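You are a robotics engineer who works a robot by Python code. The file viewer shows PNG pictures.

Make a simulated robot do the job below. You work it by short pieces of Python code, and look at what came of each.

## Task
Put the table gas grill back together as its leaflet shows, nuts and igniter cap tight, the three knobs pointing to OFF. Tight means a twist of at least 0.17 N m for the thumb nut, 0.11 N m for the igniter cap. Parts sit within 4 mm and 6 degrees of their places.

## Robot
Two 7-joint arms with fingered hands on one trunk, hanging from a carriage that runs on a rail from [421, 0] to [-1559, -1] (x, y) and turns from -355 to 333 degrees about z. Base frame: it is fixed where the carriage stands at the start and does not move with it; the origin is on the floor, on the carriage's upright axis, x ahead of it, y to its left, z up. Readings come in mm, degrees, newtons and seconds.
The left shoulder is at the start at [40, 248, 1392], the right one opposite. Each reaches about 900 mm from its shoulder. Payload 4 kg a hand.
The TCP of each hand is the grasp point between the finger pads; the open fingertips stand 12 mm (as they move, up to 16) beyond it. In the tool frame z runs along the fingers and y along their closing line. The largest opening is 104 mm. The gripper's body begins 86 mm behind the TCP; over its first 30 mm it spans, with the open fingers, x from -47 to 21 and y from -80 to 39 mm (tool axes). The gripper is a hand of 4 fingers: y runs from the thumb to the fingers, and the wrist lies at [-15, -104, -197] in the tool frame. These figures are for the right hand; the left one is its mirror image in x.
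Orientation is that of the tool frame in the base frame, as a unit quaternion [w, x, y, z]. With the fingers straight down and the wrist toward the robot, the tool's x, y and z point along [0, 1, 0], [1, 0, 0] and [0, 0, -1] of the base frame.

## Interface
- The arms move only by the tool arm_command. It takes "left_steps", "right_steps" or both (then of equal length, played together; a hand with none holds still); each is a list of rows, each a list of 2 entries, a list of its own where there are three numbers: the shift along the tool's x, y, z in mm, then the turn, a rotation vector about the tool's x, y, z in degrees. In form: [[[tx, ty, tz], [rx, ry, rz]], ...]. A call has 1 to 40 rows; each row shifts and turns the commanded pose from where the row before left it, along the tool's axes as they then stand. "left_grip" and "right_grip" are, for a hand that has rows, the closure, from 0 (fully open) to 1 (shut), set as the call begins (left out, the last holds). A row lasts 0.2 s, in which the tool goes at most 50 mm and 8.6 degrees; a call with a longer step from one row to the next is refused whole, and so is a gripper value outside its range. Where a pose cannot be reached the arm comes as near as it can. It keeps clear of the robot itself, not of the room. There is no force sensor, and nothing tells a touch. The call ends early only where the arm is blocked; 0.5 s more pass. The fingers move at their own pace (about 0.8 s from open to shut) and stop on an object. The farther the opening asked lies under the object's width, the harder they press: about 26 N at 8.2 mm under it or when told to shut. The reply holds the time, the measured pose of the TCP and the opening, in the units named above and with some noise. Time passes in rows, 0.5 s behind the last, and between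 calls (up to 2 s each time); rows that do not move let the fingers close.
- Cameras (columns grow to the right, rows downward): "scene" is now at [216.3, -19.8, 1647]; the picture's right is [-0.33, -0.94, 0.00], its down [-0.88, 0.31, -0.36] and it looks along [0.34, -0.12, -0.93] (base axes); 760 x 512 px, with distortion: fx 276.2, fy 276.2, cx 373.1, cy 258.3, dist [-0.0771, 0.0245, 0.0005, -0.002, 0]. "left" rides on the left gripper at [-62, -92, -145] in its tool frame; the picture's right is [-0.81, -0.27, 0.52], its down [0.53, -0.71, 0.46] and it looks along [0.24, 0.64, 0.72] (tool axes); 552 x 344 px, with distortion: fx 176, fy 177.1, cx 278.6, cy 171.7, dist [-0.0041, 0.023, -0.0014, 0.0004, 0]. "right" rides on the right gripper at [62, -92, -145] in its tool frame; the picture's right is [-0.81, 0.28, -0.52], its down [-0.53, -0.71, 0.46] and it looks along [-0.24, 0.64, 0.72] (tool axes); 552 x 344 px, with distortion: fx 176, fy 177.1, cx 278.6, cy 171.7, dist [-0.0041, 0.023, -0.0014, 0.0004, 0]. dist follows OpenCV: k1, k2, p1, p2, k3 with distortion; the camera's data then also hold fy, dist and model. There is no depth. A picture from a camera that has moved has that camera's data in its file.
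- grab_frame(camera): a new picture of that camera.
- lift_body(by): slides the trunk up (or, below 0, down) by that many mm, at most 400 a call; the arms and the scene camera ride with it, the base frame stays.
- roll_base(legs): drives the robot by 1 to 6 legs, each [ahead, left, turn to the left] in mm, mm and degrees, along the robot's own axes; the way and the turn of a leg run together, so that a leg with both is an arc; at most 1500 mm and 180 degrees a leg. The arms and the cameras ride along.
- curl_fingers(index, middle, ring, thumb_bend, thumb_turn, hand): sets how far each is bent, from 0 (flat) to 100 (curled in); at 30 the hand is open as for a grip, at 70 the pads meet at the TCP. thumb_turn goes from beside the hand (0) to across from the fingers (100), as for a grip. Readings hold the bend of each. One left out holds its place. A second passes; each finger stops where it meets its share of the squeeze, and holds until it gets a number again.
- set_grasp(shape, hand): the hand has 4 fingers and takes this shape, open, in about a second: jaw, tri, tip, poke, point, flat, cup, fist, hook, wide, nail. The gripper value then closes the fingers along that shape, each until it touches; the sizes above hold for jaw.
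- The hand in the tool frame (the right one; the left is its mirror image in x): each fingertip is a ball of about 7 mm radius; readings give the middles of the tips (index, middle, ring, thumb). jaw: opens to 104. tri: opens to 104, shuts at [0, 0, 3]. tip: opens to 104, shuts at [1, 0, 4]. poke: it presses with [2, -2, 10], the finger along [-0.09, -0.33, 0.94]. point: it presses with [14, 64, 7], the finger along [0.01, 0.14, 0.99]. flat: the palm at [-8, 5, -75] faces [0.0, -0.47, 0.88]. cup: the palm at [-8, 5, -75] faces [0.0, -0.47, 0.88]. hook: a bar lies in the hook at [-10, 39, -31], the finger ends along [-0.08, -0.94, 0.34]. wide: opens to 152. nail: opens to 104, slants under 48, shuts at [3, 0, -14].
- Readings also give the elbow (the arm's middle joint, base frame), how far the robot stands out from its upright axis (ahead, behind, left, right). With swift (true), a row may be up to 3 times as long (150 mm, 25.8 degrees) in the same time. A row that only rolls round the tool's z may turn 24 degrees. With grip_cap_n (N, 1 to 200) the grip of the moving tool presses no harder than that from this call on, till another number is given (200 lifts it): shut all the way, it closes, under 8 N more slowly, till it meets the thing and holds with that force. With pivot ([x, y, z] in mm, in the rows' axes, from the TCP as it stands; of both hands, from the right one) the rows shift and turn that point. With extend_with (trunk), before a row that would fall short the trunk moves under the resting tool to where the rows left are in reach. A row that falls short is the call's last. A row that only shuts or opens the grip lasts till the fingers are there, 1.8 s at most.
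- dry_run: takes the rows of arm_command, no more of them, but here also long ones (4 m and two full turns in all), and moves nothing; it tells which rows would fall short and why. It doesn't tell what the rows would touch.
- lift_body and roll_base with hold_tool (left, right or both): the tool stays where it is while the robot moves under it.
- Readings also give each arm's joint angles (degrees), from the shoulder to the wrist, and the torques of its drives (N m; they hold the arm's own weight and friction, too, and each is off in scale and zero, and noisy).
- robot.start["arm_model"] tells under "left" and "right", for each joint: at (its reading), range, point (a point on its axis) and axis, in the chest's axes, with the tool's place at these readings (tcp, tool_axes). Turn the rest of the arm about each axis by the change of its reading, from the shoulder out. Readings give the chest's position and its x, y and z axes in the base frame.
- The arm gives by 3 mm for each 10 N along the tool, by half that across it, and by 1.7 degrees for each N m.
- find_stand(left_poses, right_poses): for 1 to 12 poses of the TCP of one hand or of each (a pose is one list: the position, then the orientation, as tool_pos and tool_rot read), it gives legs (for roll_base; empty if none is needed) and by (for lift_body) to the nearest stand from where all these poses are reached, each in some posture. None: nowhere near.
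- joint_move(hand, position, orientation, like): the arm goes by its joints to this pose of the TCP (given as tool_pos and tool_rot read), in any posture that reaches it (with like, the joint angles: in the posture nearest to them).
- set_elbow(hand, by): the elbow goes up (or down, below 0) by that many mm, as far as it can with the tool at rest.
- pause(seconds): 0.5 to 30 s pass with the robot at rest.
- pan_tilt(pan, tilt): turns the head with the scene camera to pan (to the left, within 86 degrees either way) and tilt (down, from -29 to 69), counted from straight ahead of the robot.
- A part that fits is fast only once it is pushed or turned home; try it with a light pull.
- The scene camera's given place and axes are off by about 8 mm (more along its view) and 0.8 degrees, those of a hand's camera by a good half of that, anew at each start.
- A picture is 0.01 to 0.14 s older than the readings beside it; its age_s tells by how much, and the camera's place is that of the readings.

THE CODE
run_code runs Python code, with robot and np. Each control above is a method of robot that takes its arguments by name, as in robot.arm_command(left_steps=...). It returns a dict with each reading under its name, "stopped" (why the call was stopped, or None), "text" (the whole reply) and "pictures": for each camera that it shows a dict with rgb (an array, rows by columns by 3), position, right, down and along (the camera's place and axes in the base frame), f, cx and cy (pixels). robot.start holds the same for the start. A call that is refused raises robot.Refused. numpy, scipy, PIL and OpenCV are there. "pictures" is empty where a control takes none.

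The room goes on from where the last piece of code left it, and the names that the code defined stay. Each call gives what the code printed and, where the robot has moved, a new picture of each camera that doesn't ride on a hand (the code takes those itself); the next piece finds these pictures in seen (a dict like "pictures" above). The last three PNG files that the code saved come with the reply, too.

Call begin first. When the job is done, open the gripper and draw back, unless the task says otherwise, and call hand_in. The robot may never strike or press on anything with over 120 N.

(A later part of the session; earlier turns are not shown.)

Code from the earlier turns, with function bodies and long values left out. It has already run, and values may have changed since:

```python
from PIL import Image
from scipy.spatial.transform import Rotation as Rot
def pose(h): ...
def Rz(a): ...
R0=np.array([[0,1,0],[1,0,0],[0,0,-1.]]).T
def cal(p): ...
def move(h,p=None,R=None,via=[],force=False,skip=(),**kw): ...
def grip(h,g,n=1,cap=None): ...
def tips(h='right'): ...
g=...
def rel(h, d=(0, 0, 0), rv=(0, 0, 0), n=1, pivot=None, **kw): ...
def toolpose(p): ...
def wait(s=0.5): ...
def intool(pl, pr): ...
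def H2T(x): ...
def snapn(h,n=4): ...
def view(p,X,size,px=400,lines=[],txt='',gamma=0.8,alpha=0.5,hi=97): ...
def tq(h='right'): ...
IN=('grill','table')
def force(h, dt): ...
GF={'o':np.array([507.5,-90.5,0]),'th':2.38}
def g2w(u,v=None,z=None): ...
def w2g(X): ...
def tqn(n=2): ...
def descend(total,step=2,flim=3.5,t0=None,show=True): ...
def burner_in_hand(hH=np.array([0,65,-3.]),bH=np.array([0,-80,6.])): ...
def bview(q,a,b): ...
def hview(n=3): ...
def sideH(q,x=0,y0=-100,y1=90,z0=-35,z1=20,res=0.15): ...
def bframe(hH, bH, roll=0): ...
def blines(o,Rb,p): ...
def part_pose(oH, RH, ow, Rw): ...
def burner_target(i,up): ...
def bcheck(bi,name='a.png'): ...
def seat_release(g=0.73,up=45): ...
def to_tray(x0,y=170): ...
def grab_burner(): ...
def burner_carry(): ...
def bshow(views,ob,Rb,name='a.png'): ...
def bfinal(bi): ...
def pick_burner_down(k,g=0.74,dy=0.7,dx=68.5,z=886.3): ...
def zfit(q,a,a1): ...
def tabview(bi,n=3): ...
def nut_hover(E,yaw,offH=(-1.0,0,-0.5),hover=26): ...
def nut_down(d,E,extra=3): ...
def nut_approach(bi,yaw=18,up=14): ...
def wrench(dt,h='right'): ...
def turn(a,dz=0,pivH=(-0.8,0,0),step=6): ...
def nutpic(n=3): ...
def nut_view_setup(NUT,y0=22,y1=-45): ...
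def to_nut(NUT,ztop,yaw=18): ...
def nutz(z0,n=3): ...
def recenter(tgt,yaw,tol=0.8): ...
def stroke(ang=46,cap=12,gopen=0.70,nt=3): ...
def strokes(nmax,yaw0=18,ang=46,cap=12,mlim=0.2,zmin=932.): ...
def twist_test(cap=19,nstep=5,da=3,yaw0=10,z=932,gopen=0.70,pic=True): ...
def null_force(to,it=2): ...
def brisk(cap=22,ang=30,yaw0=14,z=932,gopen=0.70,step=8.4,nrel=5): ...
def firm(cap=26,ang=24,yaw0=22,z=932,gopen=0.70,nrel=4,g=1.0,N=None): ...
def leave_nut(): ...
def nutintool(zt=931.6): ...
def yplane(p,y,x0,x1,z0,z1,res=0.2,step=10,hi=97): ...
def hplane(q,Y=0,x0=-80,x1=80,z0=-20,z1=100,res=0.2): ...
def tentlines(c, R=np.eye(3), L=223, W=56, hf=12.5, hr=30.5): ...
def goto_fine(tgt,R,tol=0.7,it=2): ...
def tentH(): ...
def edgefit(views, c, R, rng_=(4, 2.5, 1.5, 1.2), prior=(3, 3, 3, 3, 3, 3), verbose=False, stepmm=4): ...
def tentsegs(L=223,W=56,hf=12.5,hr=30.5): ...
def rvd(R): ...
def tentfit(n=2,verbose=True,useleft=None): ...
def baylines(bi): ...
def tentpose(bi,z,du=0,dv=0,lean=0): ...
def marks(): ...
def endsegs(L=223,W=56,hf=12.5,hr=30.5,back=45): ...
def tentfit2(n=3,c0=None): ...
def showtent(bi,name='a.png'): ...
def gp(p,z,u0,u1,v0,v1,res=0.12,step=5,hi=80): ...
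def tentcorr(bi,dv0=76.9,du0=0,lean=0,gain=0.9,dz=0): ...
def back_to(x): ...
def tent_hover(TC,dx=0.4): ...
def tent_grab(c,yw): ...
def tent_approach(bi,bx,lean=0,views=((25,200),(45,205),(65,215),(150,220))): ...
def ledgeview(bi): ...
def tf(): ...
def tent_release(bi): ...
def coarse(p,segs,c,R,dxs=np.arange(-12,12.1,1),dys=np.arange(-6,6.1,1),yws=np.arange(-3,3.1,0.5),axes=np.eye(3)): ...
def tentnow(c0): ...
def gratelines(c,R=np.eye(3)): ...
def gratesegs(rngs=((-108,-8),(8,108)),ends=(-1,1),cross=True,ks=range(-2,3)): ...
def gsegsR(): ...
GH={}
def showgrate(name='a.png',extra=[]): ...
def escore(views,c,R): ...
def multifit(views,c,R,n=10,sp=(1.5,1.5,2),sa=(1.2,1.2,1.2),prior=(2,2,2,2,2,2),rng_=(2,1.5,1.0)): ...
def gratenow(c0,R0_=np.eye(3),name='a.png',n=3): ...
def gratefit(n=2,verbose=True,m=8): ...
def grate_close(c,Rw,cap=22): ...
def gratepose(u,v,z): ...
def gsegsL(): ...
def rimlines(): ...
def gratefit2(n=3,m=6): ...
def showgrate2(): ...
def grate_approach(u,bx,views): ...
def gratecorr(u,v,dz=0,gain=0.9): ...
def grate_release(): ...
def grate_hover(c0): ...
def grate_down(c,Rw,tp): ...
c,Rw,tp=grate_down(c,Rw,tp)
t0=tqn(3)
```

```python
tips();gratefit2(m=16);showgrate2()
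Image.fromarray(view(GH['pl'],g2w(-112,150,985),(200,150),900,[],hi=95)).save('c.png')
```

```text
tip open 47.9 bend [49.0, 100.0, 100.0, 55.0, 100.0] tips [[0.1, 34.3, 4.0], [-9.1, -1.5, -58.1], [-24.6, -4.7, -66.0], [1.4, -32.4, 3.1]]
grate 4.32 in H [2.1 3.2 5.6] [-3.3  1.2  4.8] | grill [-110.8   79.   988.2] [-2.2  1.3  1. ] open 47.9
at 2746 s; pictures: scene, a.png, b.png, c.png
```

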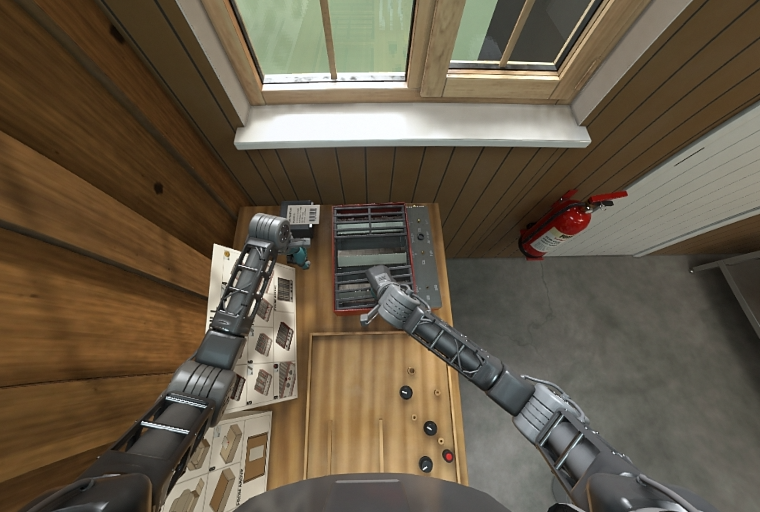

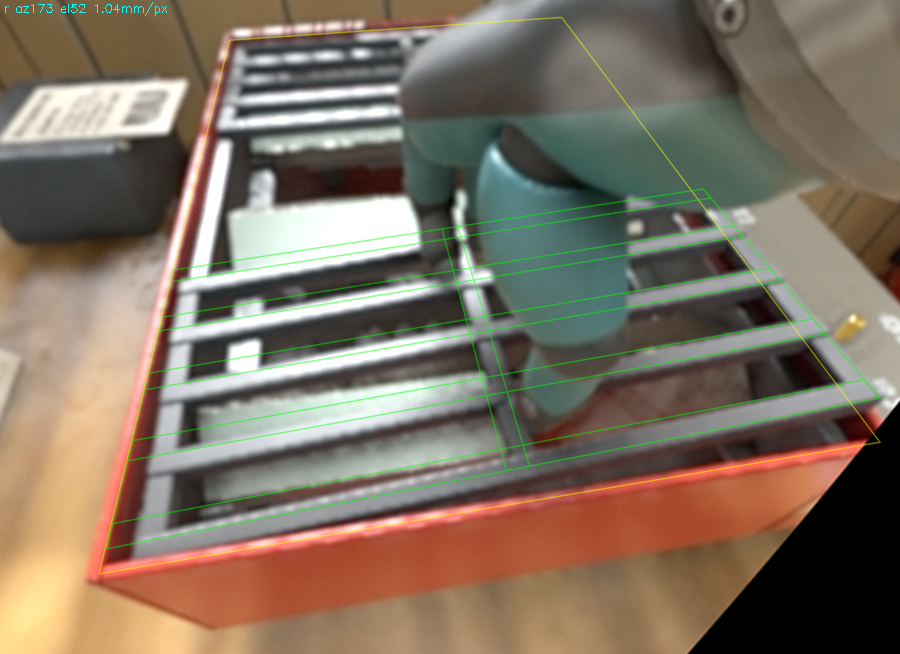

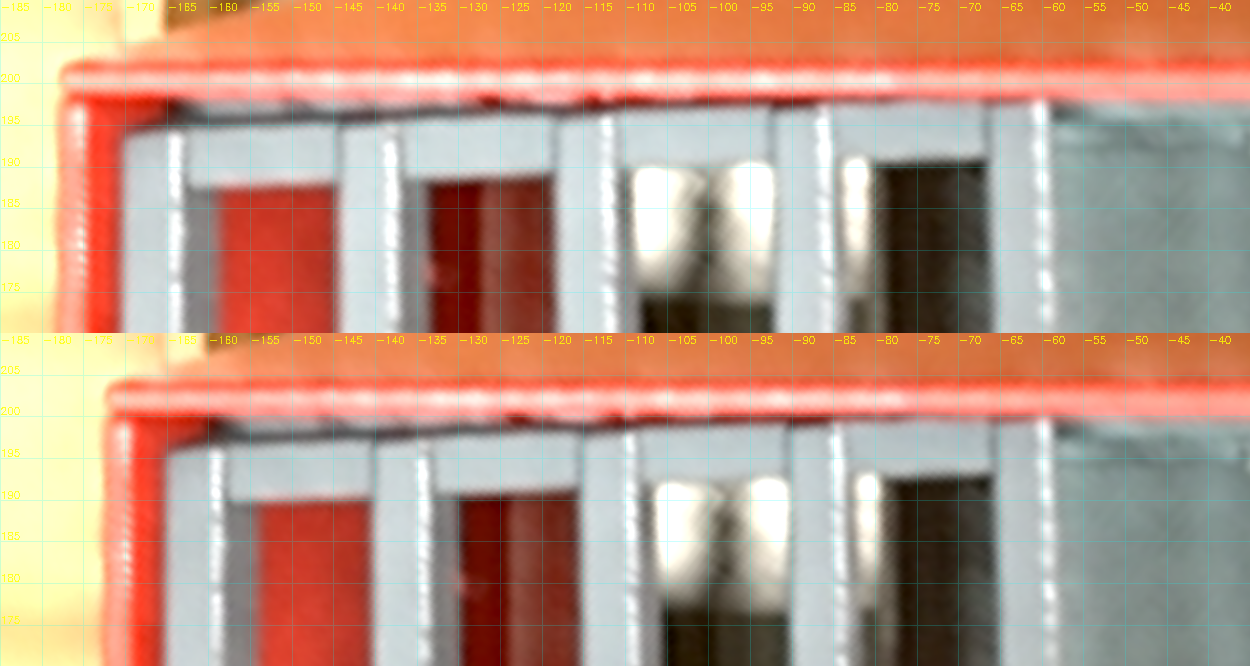

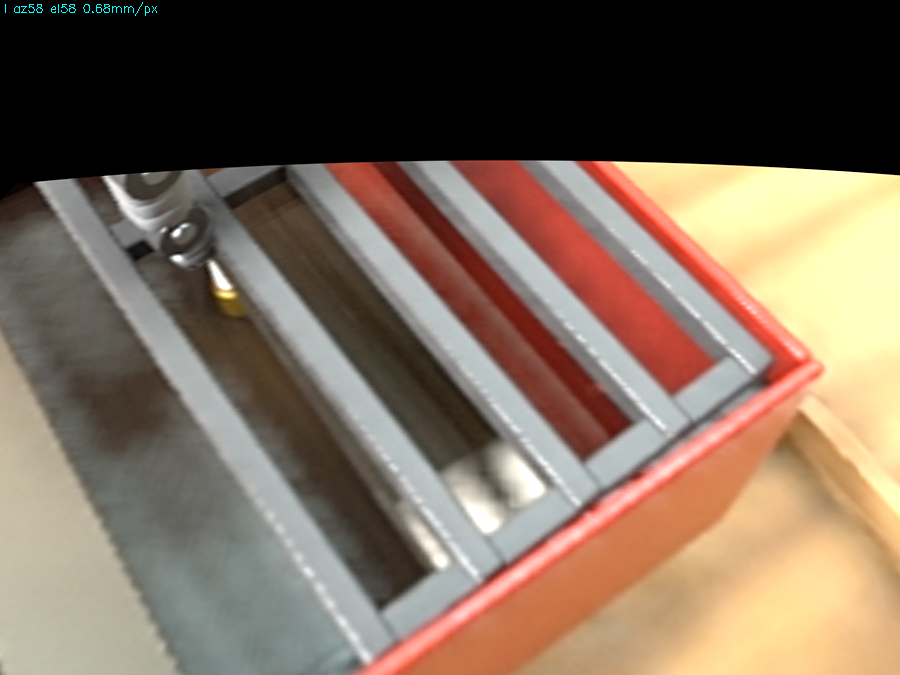

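```python
def gratefitW(dRs,dz=0):
    pr,pl=GH['pr'],GH['pl'];qr,ql=intool(pr,pr),intool(pl,pr);P,Rm=toolpose(pr);A=Rm@R0.T;res=[]
    for cg,rv in dRs:
        c=A.T@(g2w(*cg)-P);R=A.T@Rz(GF['th'])@Rot.from_rotvec(np.radians(rv)).as_matrix();res.append(multifit([(qr,gsegsR()),(ql,gsegsL())],c,R,n=4,sp=(1,1,1),sa=(.7,.7,.7)));print('%.2f'%res[-1][0],end=' ')
    s,c,Rp=max(res,key=lambda x:x[0]);GH['c'],GH['R']=c,Rp;GH['cw'],GH['Rw']=P+A@c,A@Rp
    print('grate %.2f in H'%s,c,rvd(Rz(19)@Rp),'| grill',w2g(GH['cw']),rvd(Rz(-GF['th'])@GH['Rw']))
    for a in(-56.5,56.5):
        for b in(-118,118): print('  corner',w2g(GH['cw']+GH['Rw']@np.array([a,b,0])))
gratefitW([((-111,77,z),(t,0,2)) for t in(-3,-5,-7) for z in(983,987)]);showgrate2()
```

```text
5.25 5.21 5.25 5.24 4.70 4.47 grate 5.25 in H [0.8 1.4 1.8] [-4.5 -0.2  5.9] | grill [-111.6   76.9  984.4] [-3.5 -0.1  2.1]
  corner [-163.8  -42.9  991.6]
  corner [-172.4  192.5  977.1]
  corner [-50.8 -38.7 991.7]
  corner [-59.5 196.7 977.2]
at 2746 s; pictures: a.png, b.png
```

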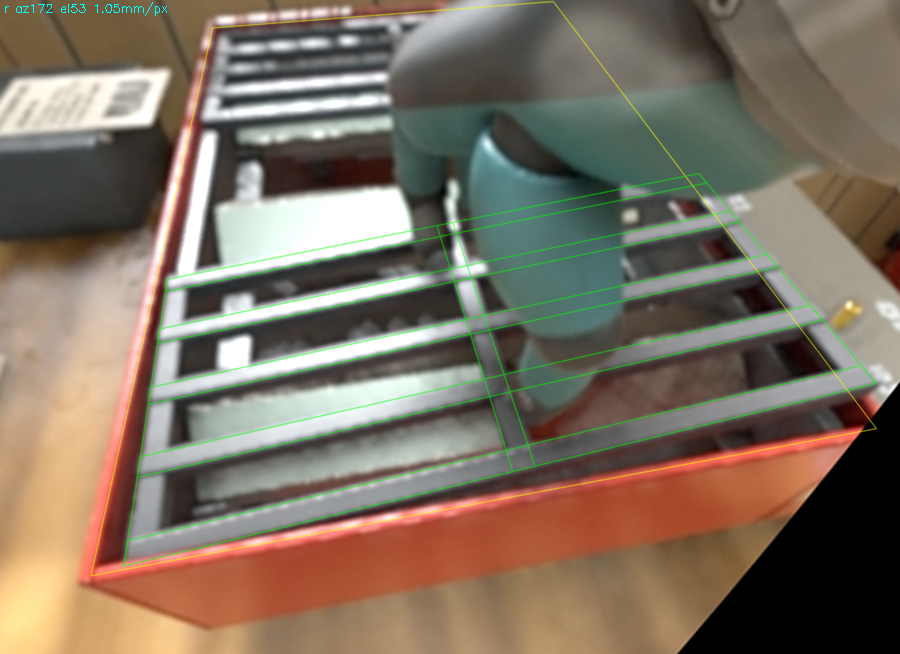

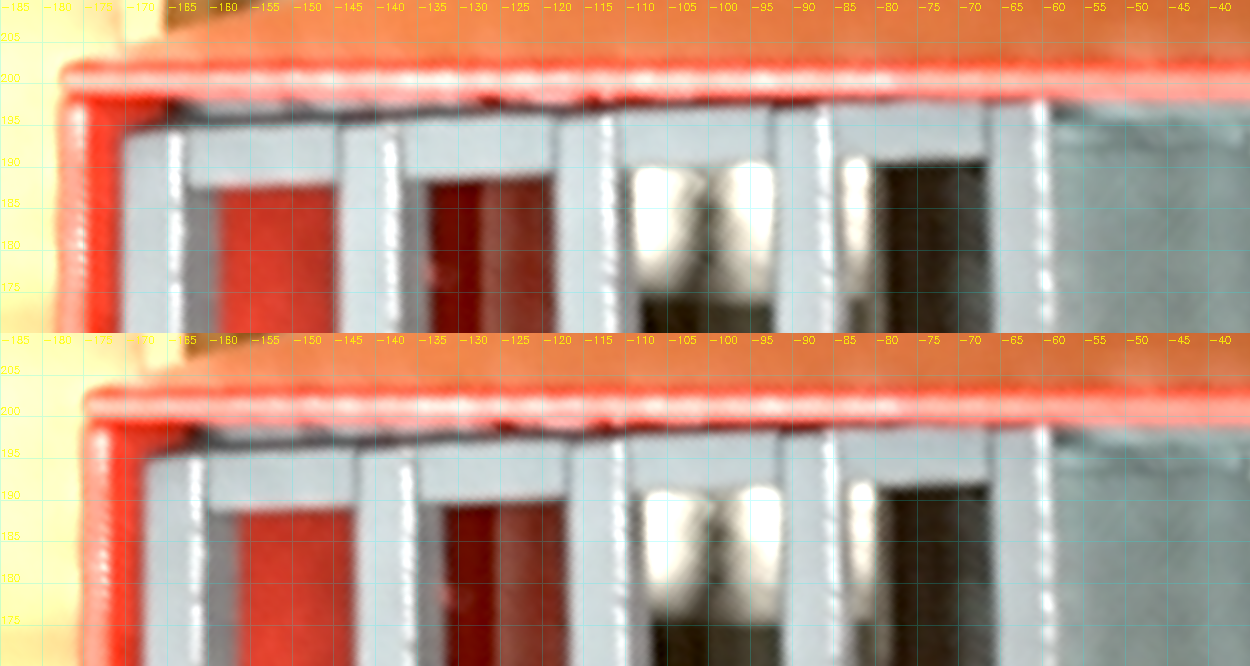

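```python
rel('right',[0,0,2.5]);rel('right',[0,0.5,0],rv=[0,0,-2.3],pivot=H2T(GH['c']));gratefit2(m=12);tips()
for a in(-56.5,56.5):
    for b in(-118,118): print('  corner',w2g(GH['cw']+GH['Rw']@np.array([a,b,0])))
showgrate2()
```

```text
grate 5.14 in H [0.6 1.1 1.6] [-4.9 -0.8  7.1] | grill [-112.4   76.   984.2] [-3.7 -1.   1. ] open 47.8
tip open 47.8 bend [49.0, 100.0, 100.0, 55.0, 100.0] tips [[1.1, 33.6, 3.8], [-9.1, -1.5, -58.1], [-24.6, -4.7, -66.0], [0.6, -31.4, 2.9]]
  corner [-166.8  -42.8  990.8]
  corner [-171.   192.6  975.7]
  corner [-53.9 -40.7 992.7]
  corner [-58.  194.8 977.6]
at 2748 s; pictures: scene, a.png, b.png
```

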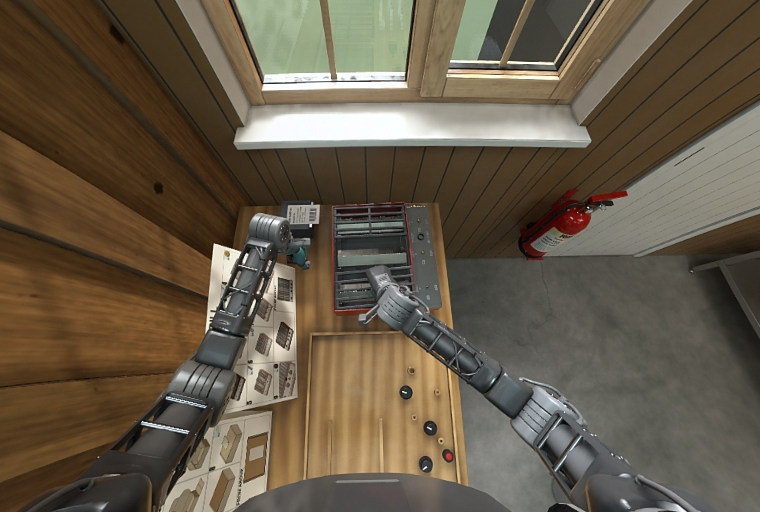

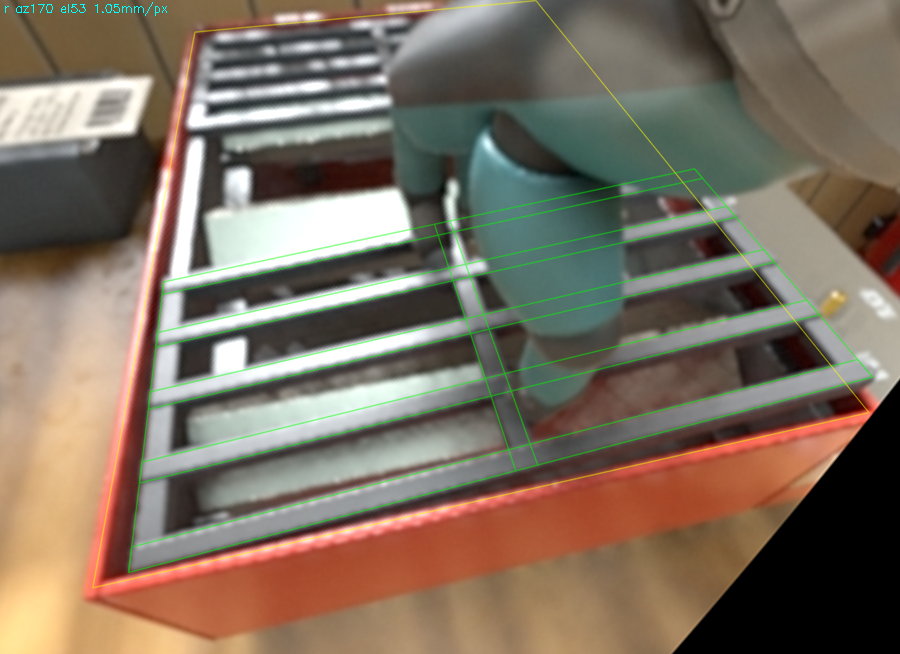

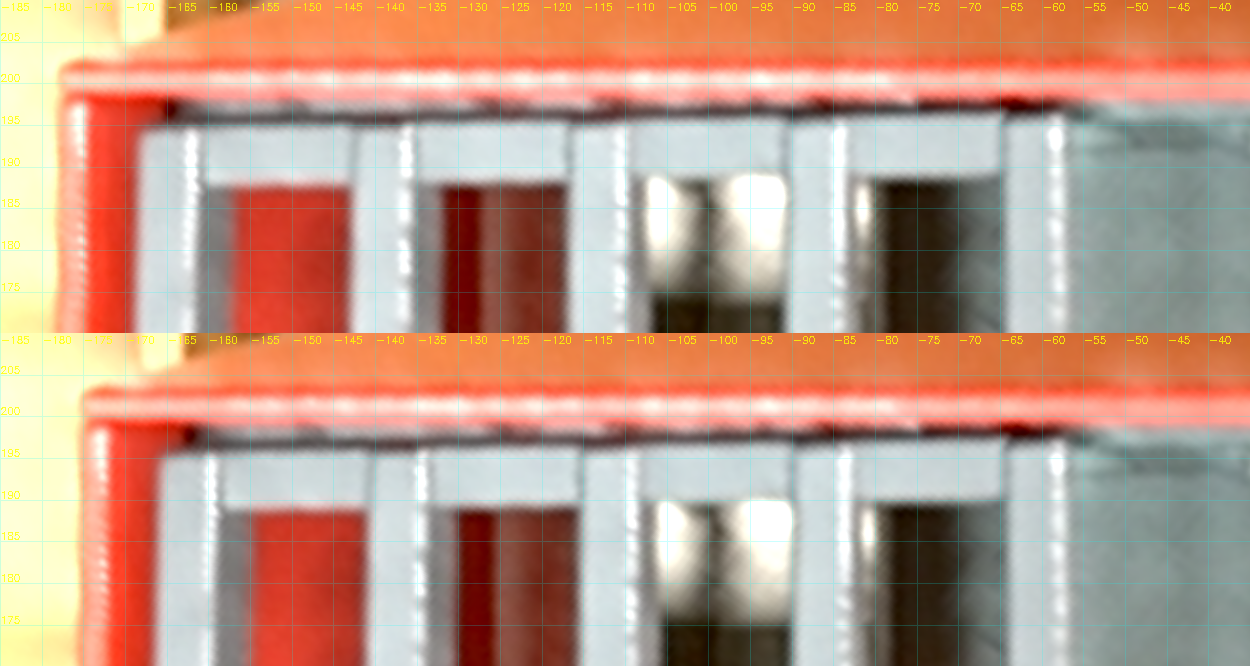

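```python
t0=tqn(2);rel('right',[-0.1,2.6,0],rv=[0,0,-1.2],pivot=H2T(GH['c']));print(force('right',tq()-t0));gratefit2(m=10)
def corners():
    print('  corners',[w2g(GH['cw']+GH['Rw']@np.array([a,b,0])).round(1).tolist() for a in(-56.5,56.5) for b in(-118,118)])
corners();tips();showgrate2()
```

```text
[-0.2 -0.7 -0.6]
grate 5.16 in H [0.8 0.5 0.7] [-4.  -1.2  5.6] | grill [-112.2   78.2  983.3] [-2.8 -1.3 -1.4] open 46.0
  corners [[-171.5, -38.3, 987.6], [-165.7, 197.4, 976.3], [-58.6, -40.9, 990.3], [-52.8, 194.7, 978.9]]
tip open 46.0 bend [50.0, 100.0, 100.0, 55.0, 100.0] tips [[-1.0, 32.8, 4.6], [-9.1, -1.5, -58.1], [-24.6, -4.7, -66.0], [1.4, -32.3, 3.0]]
at 2749 s; pictures: scene, a.png, b.png
```

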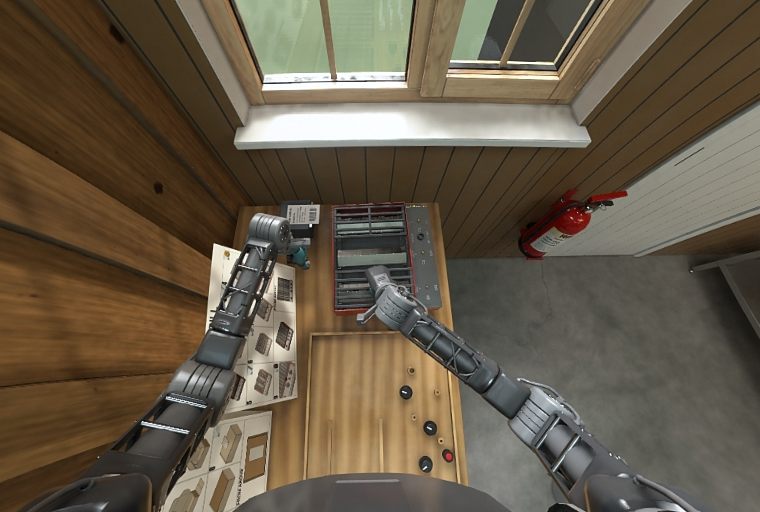

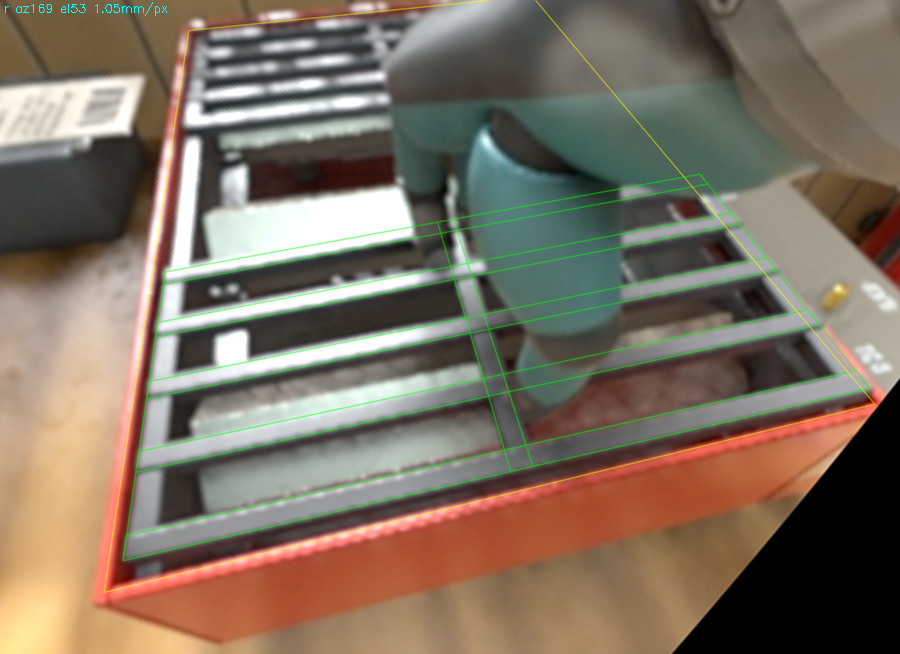

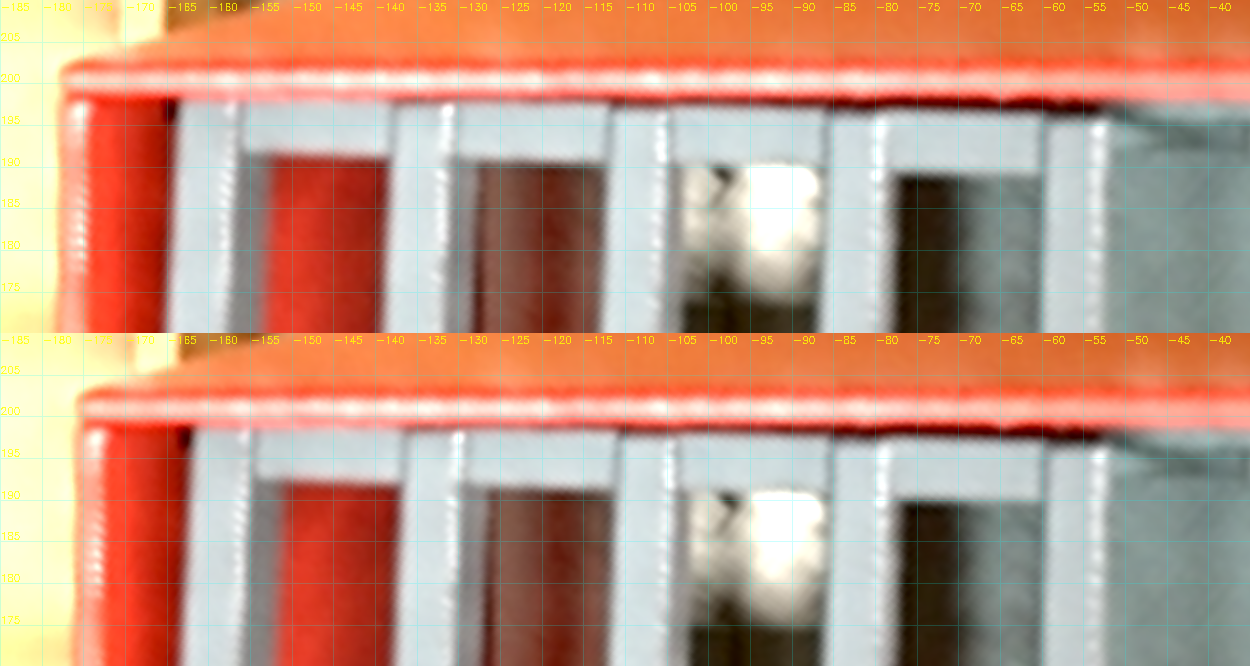

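```python
t0=tqn(1);rel('right',[-1.0,-0.3,-3.5],rv=[1.6,0.8,0.8],pivot=H2T(GH['c']));print(force('right',tq()-t0));dn,F=descend(4.5,1.5,4,t0)
wait();GH['pr']=cal(snapn('right',3));GH['pl']=cal(snapn('left',3));gratefitW([((-113,78,z),(t,0,-0.5)) for t,z in((0,977),(-1,979),(-2,981))]);tips();showgrate2()
```

```text
[-0.  -0.1  0.9]
2:z978.1 F[-0.1 -1.4  1.2] | 3:z976.4 F[-0.4 -0.3  1.8] | 4:z975.4 F[-0.3 -0.3  2.4]
5.51 4.69 4.58 grate 5.51 in H [ 1.2 -1.   0.8] [-2.8 -0.5  5.3] | grill [-113.5   78.4  975.4] [-0.   0.  -1.1]
  corner [-172.3  -38.4  975.5]
  corner [-167.7  197.5  975.4]
  corner [-59.3 -40.7 975.4]
  corner [-54.7 195.3 975.3]
tip open 45.7 bend [49.0, 100.0, 100.0, 55.0, 100.0] tips [[-1.0, 32.8, 4.6], [-9.1, -1.5, -58.1], [-24.6, -4.7, -66.0], [0.3, -31.7, 3.4]]
at 2752 s; pictures: scene, a.png, b.png
```

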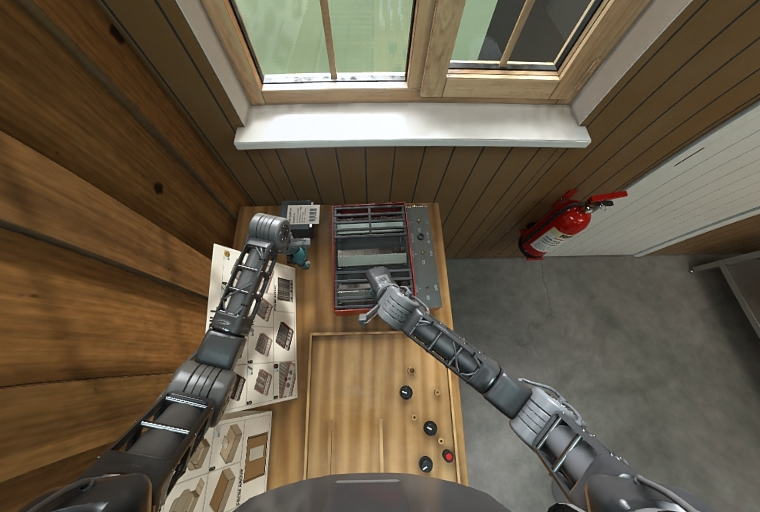

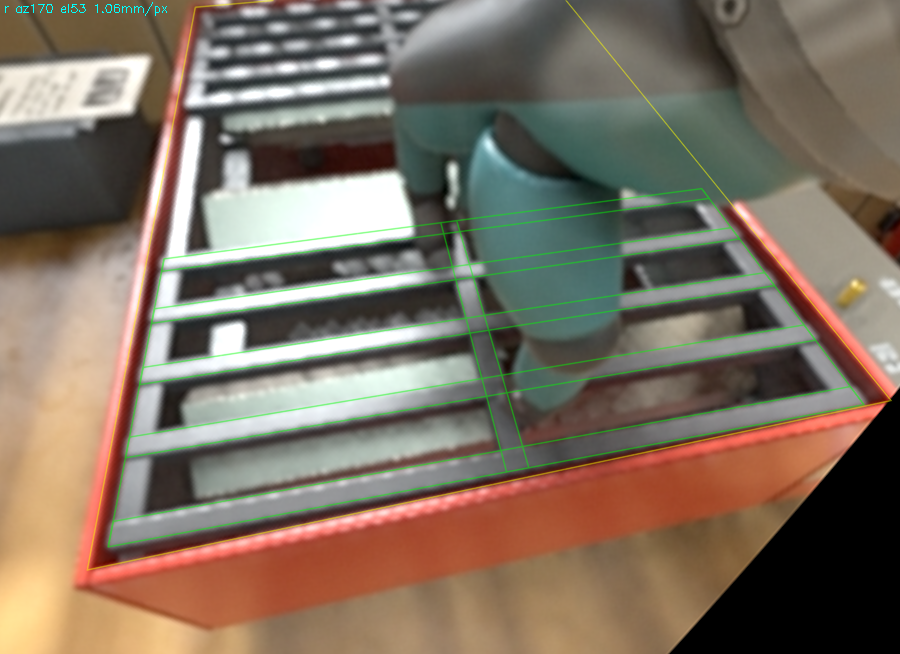

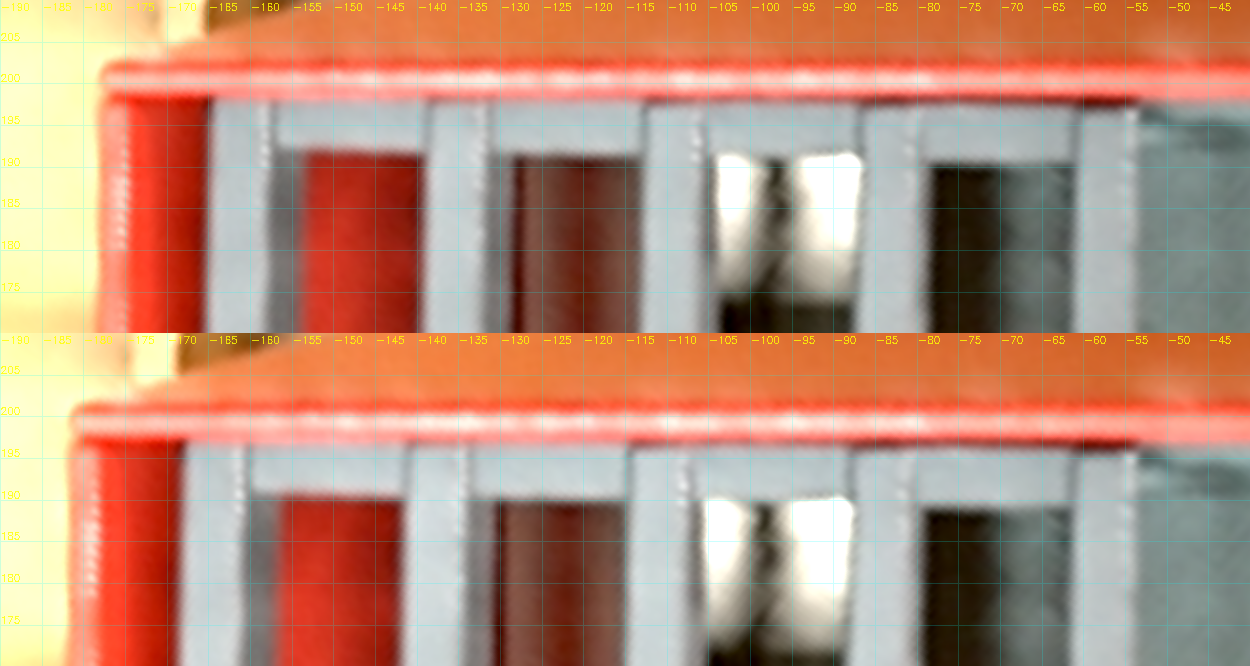

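```python
t0=tqn(1);gratecorr(-116.6,77.1,dz=0.5,gain=1.0);print(force('right',tq()-t0));gratefit2(m=8);corners();tips()
```

```text
corr [-3.  -1.5  0. ] [ 0.  -0.   1.1]
[-0.1 -0.4 -0.7]
grate 5.56 in H [ 1.3 -1.   0.5] [-2.8 -0.4  5.2] | grill [-116.9   77.7  975.4] [ 0.   0.4 -0.1] open 45.8
  corners [[-173.7, -40.2, 975.7], [-173.1, 195.8, 975.8], [-60.7, -40.5, 974.9], [-60.1, 195.5, 975.1]]
tip open 45.8 bend [49.0, 100.0, 100.0, 55.0, 100.0] tips [[-1.0, 32.8, 4.6], [-9.1, -1.5, -58.1], [-24.6, -4.7, -66.0], [0.3, -31.7, 3.4]]
at 2753 s; pictures: scene
```

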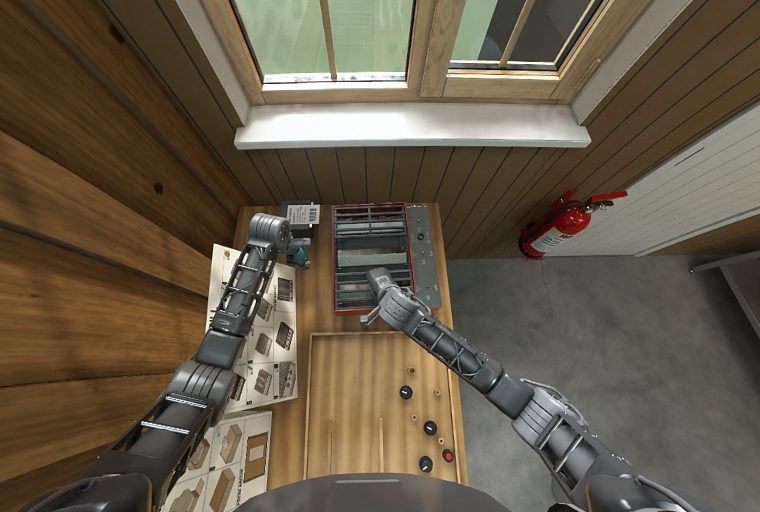

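```python
rel('right',[0,0,-1.0]);grip('right',0.45,n=2);rel('right',[0,0,0],rv=[0,0,1.5]);grate_release();corners()
```

```text
[ 0.3 -0.3 -0.3]
5.664522047532145 [-116.1   77.9  976.4] [-0.1  0.  -0.1]
  corners [[-172.8, -40.0, 976.6], [-172.4, 196.0, 976.2], [-59.8, -40.2, 976.6], [-59.4, 195.8, 976.1]]
at 2762 s; pictures: scene, a.png, b.png
```

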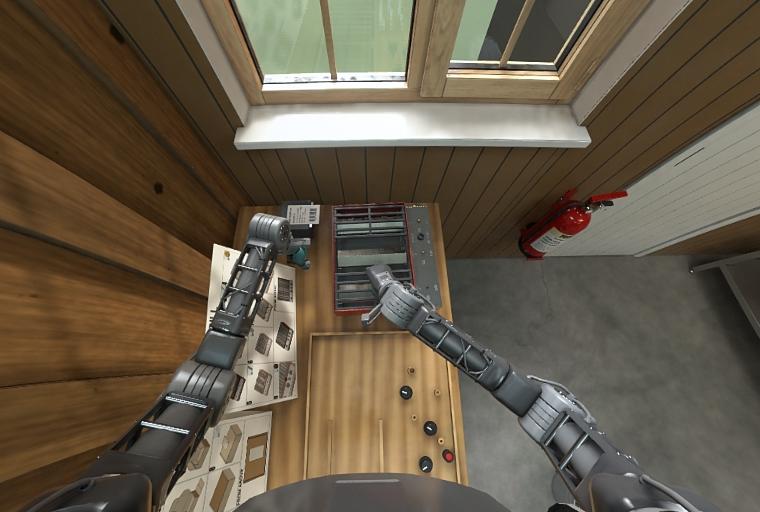

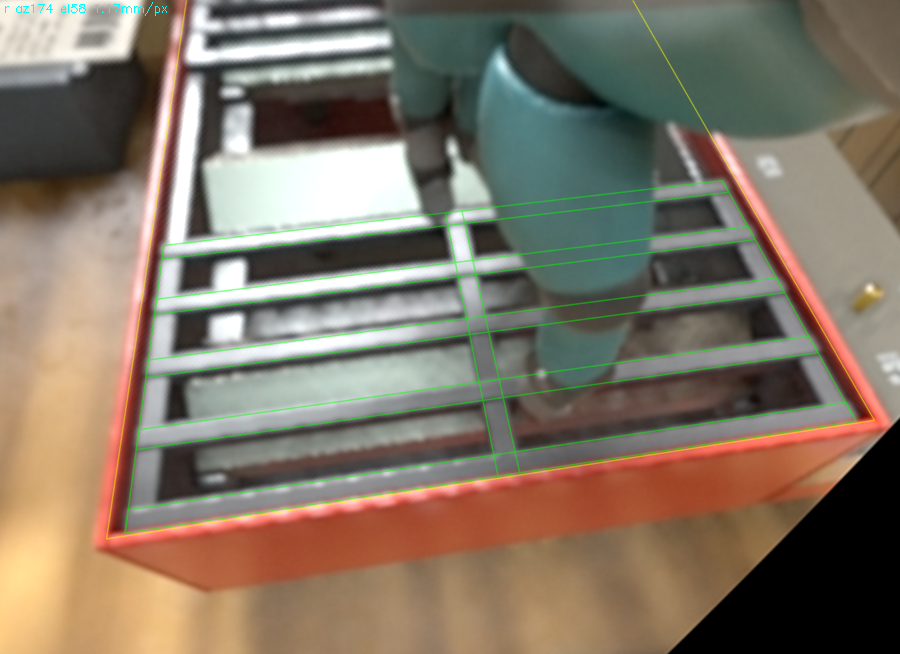

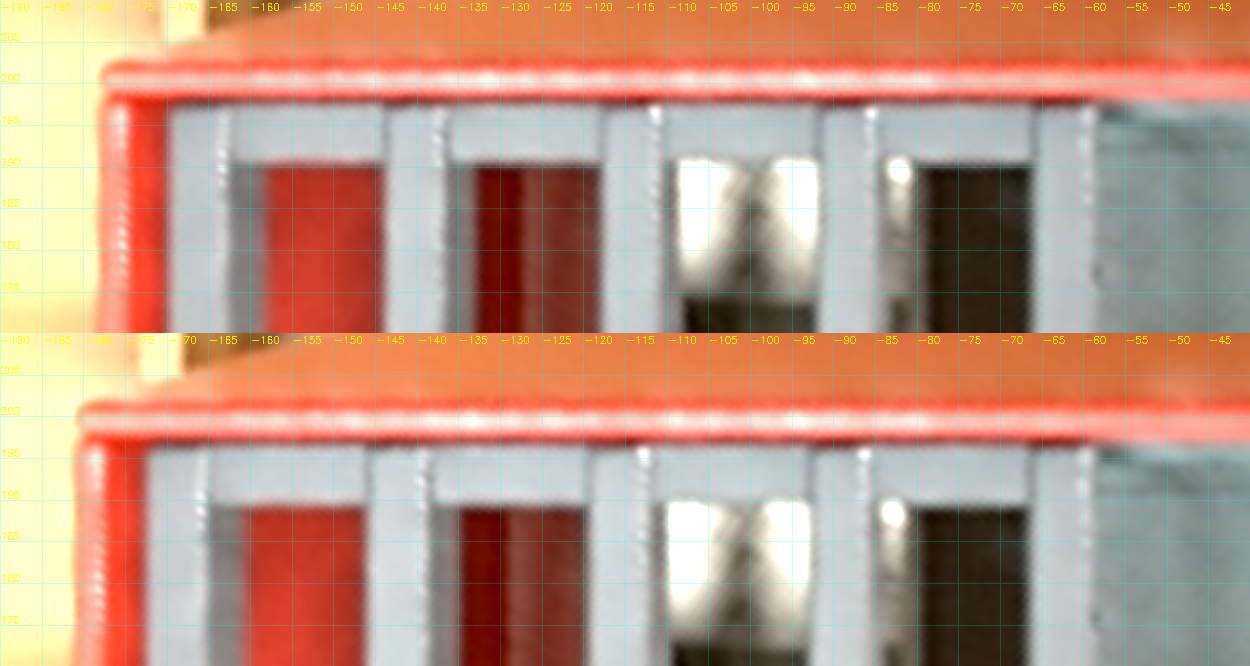

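```python
P,R=pose('right');move('right',P+[0,0,60],R,skip=IN,quiet=True);back_to(-730);grip('right',0.365,cap=6,n=3)
c,Rw,tp=grate_hover([-326.5,44.6,886])
```

```text
left t 2765.5 pos [ 440.7  200.1 1087.9] yaw -3.3 z [-0.587, -0.015, -0.809] open 0.0 q [18.4, 14.1, -16.5, 91.2, 20.7, -103.1, 16.1] elb [138.1, 318.7, 1245.4]
left t 2767.3 pos [ 508.6  171.  1221. ] yaw -4.9 z [0.26, -0.02, -0.965] open 0.0 q [5.3, 16.6, -16.5, 121.7, 2.1, -71.4, 19.8] elb [71.2, 330.7, 1231.2]
chest [-727.8, -0.4, 1538.7]
grate 5.33 [-326.2   45.4  885.2] [ 0.3 -0.3  0.4] tips in grate [[38.1, 12.0, 22.1], [-39.5, -11.3, 23.7]]
grate 5.28 [-326.4   44.1  885.6] [ 0.3 -0.3  0.2] tips in grate [[40.0, 12.2, 10.6], [-37.5, -11.9, 12.2]]
at 2778 s; pictures: scene, a.png
```

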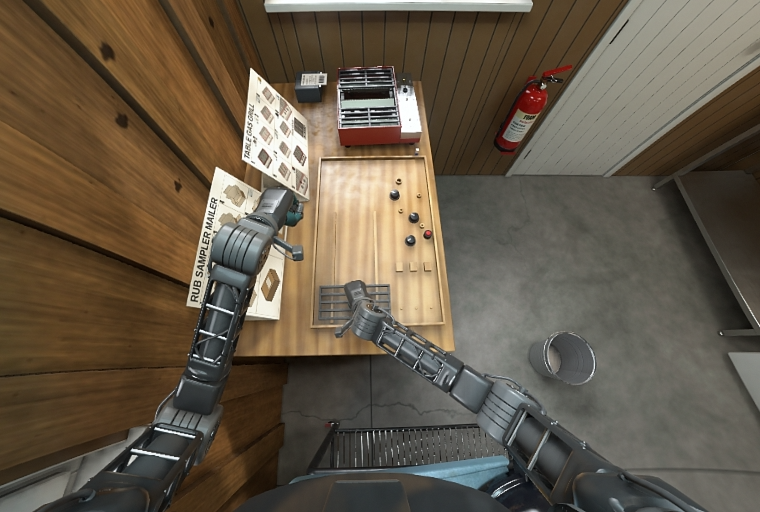

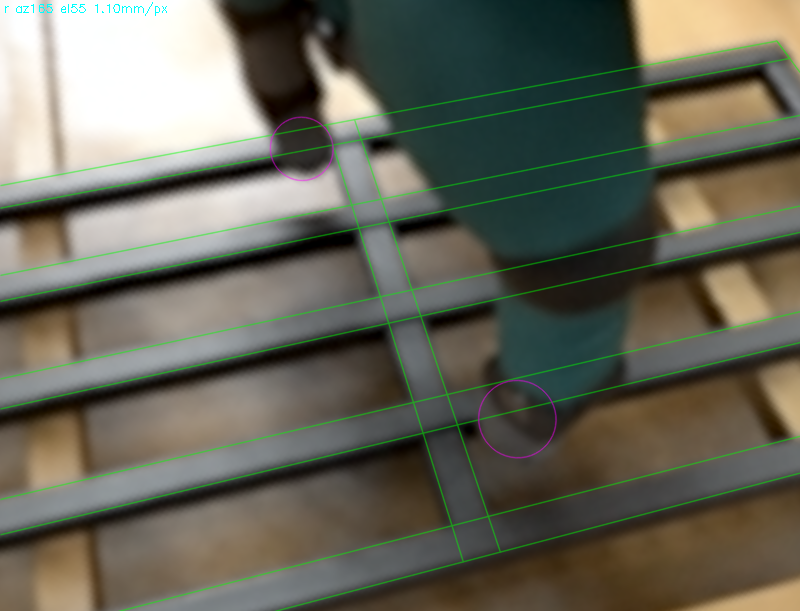

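```python
c,Rw,tp=grate_down(c,Rw,tp)
assert -9<tp[:,2].mean()<-5.8 and abs(tp[:,1].mean())<1.5
rel('right',np.r_[0,-tp[:,1].mean()*0.7,-7.3-tp[:,2].mean()],rv=[0,0,-1.6]);grate_close(c,Rw,cap=19)
```

```text
2:z896.7 F[-0.9 -0.5  0.9] | 5:z894.0 F[-0.7 -0.5  0.6] | 8:z891.7 F[-1.3 -0.6  0.8] | 10:z889.0 F[-0.8 -0.3  0.1] | 12:z886.0 F[-1.  -0.7  0.8] | 13:z886.2 F[ 0.6  0.7 -1.3]
grate 5.33 [-326.9   44.1  886. ] [ 0.3 -0.3  0.2] tips in grate [[38.0, 12.6, -4.5], [-39.4, -11.6, -2.7]]
1:z885.6 F[-0.6 -0.1  1.1] | 2:z886.0 F[-0.1  0.1  1.8] | 4:z884.2 F[-0.6  0.   2.2] | 4:z884.0 F[0.1 0.3 1.2]
tip open 63.4 bend [47.0, 97.0, 99.0, 44.0, 100.0] tips [[0.7, 37.1, 4.1], [-8.2, -2.5, -54.8], [-24.9, -6.5, -60.8], [1.2, -39.2, 3.7]]
grate 5.32 [-326.6   44.2  886.5] [ 0.2 -0.2  0.2] tips in grate [[35.5, 11.8, -7.2], [-37.4, -10.5, -6.3]]
tip open 56.6 bend [48.0, 100.0, 100.0, 48.0, 100.0] tips [[1.3, 35.6, 3.6], [-9.4, -1.6, -58.2], [-24.3, -3.9, -65.1], [1.1, -37.4, 3.1]]
grate 5.37 in H [-0.3  0.3  3.7] [ 0.2 -0.5  3.4] | world [-326.8   44.   886.3] | grill [-828.   169.1  886.3] [ 0.2 -0.4 -2.1] open 56.0
grate 5.42 in H [-0.3  0.2  3. ] [-0.9 -0.5  3.9] | world [-326.9   43.6  896.4] | grill [-828.1  168.7  896.4] [-0.9 -0.3 -1.6] open 55.6
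grate 5.44 in H [-0.3  0.4  3. ] [-0.6 -0.6  3.6] | world [-326.9   43.9  896.4] | grill [-828.1  168.9  896.4] [-0.5 -0.5 -1.9] open 55.6
tip open 55.6 bend [48.0, 100.0, 100.0, 49.0, 100.0] tips [[1.3, 35.6, 3.6], [-9.4, -1.6, -58.2], [-24.3, -3.9, -65.1], [1.2, -37.5, 3.4]]
at 2797 s; pictures: scene, a.png
```

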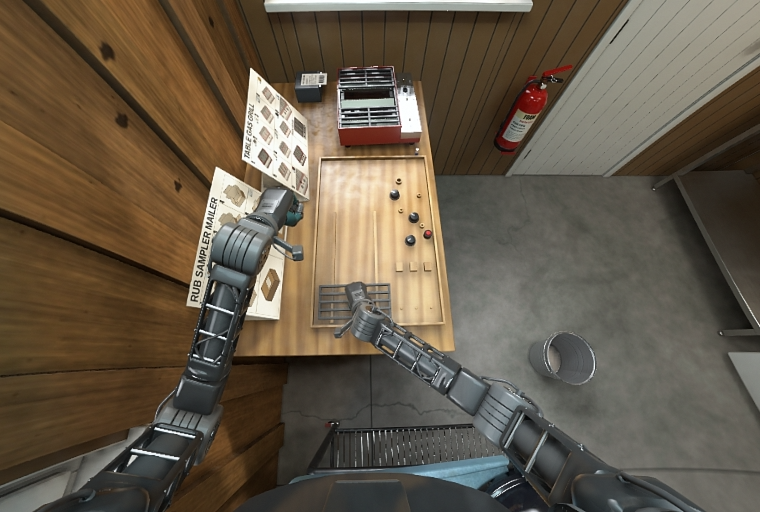

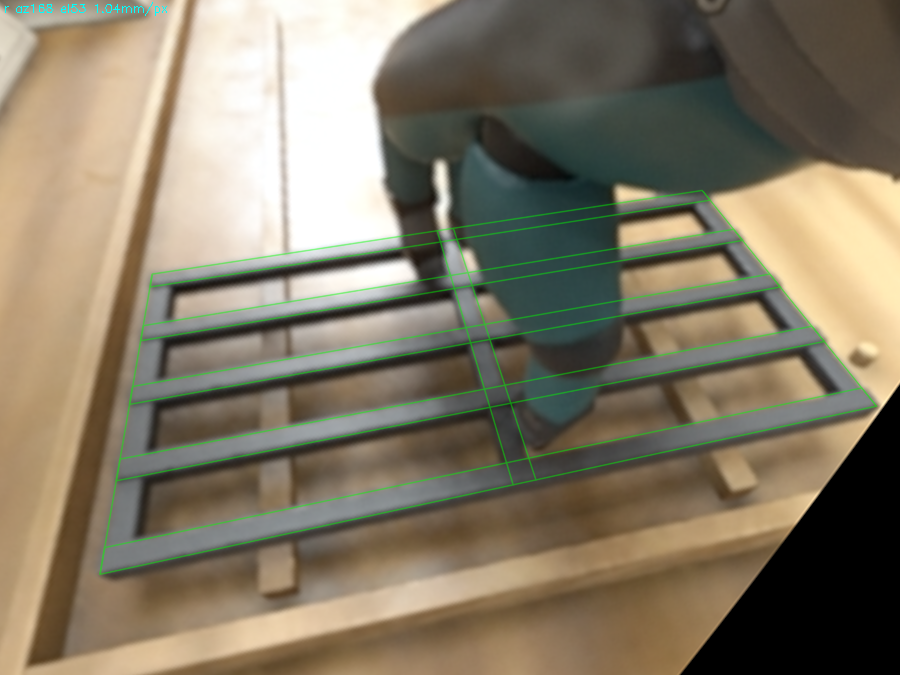

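```python
rel('right',[0,0,20],n=3);grate_approach(-0.3,85,((30,205),(50,210),(70,220),(130,220)));corners()
```

```text
grate 5.58 in H [-0.7  0.3  2.1] [-1.   0.3  3.6] | world [-322.   -14.6 1038.7] | grill [-825.7  110.3 1038.7] [-0.4  1.   0. ] open 55.1
chest [92.9, 0.2, 1539.6]
grate 5.66 in H [0.8 1.  2.3] [-1.9 -0.2  3.6] | world [ 499.9  -13.5 1039. ] | grill [  -4.4   77.2 1039. ] [-1.3  0.4 -0.4] open 54.5
cam [  35.5  209.3 1184.2]
grate 5.17 in H [-0.2  0.4  2.6] [-1.6 -0.7  3.7] | grill [ -0.8  77.1 996. ] [ 0.3 -0.6  0.3] open 55.1
  corners [[-56.7, -41.2, 994.8], [-57.9, 194.8, 996.1], [56.3, -40.6, 995.9], [55.1, 195.3, 997.3]]
at 2813 s; pictures: scene, a.png, b.png
```

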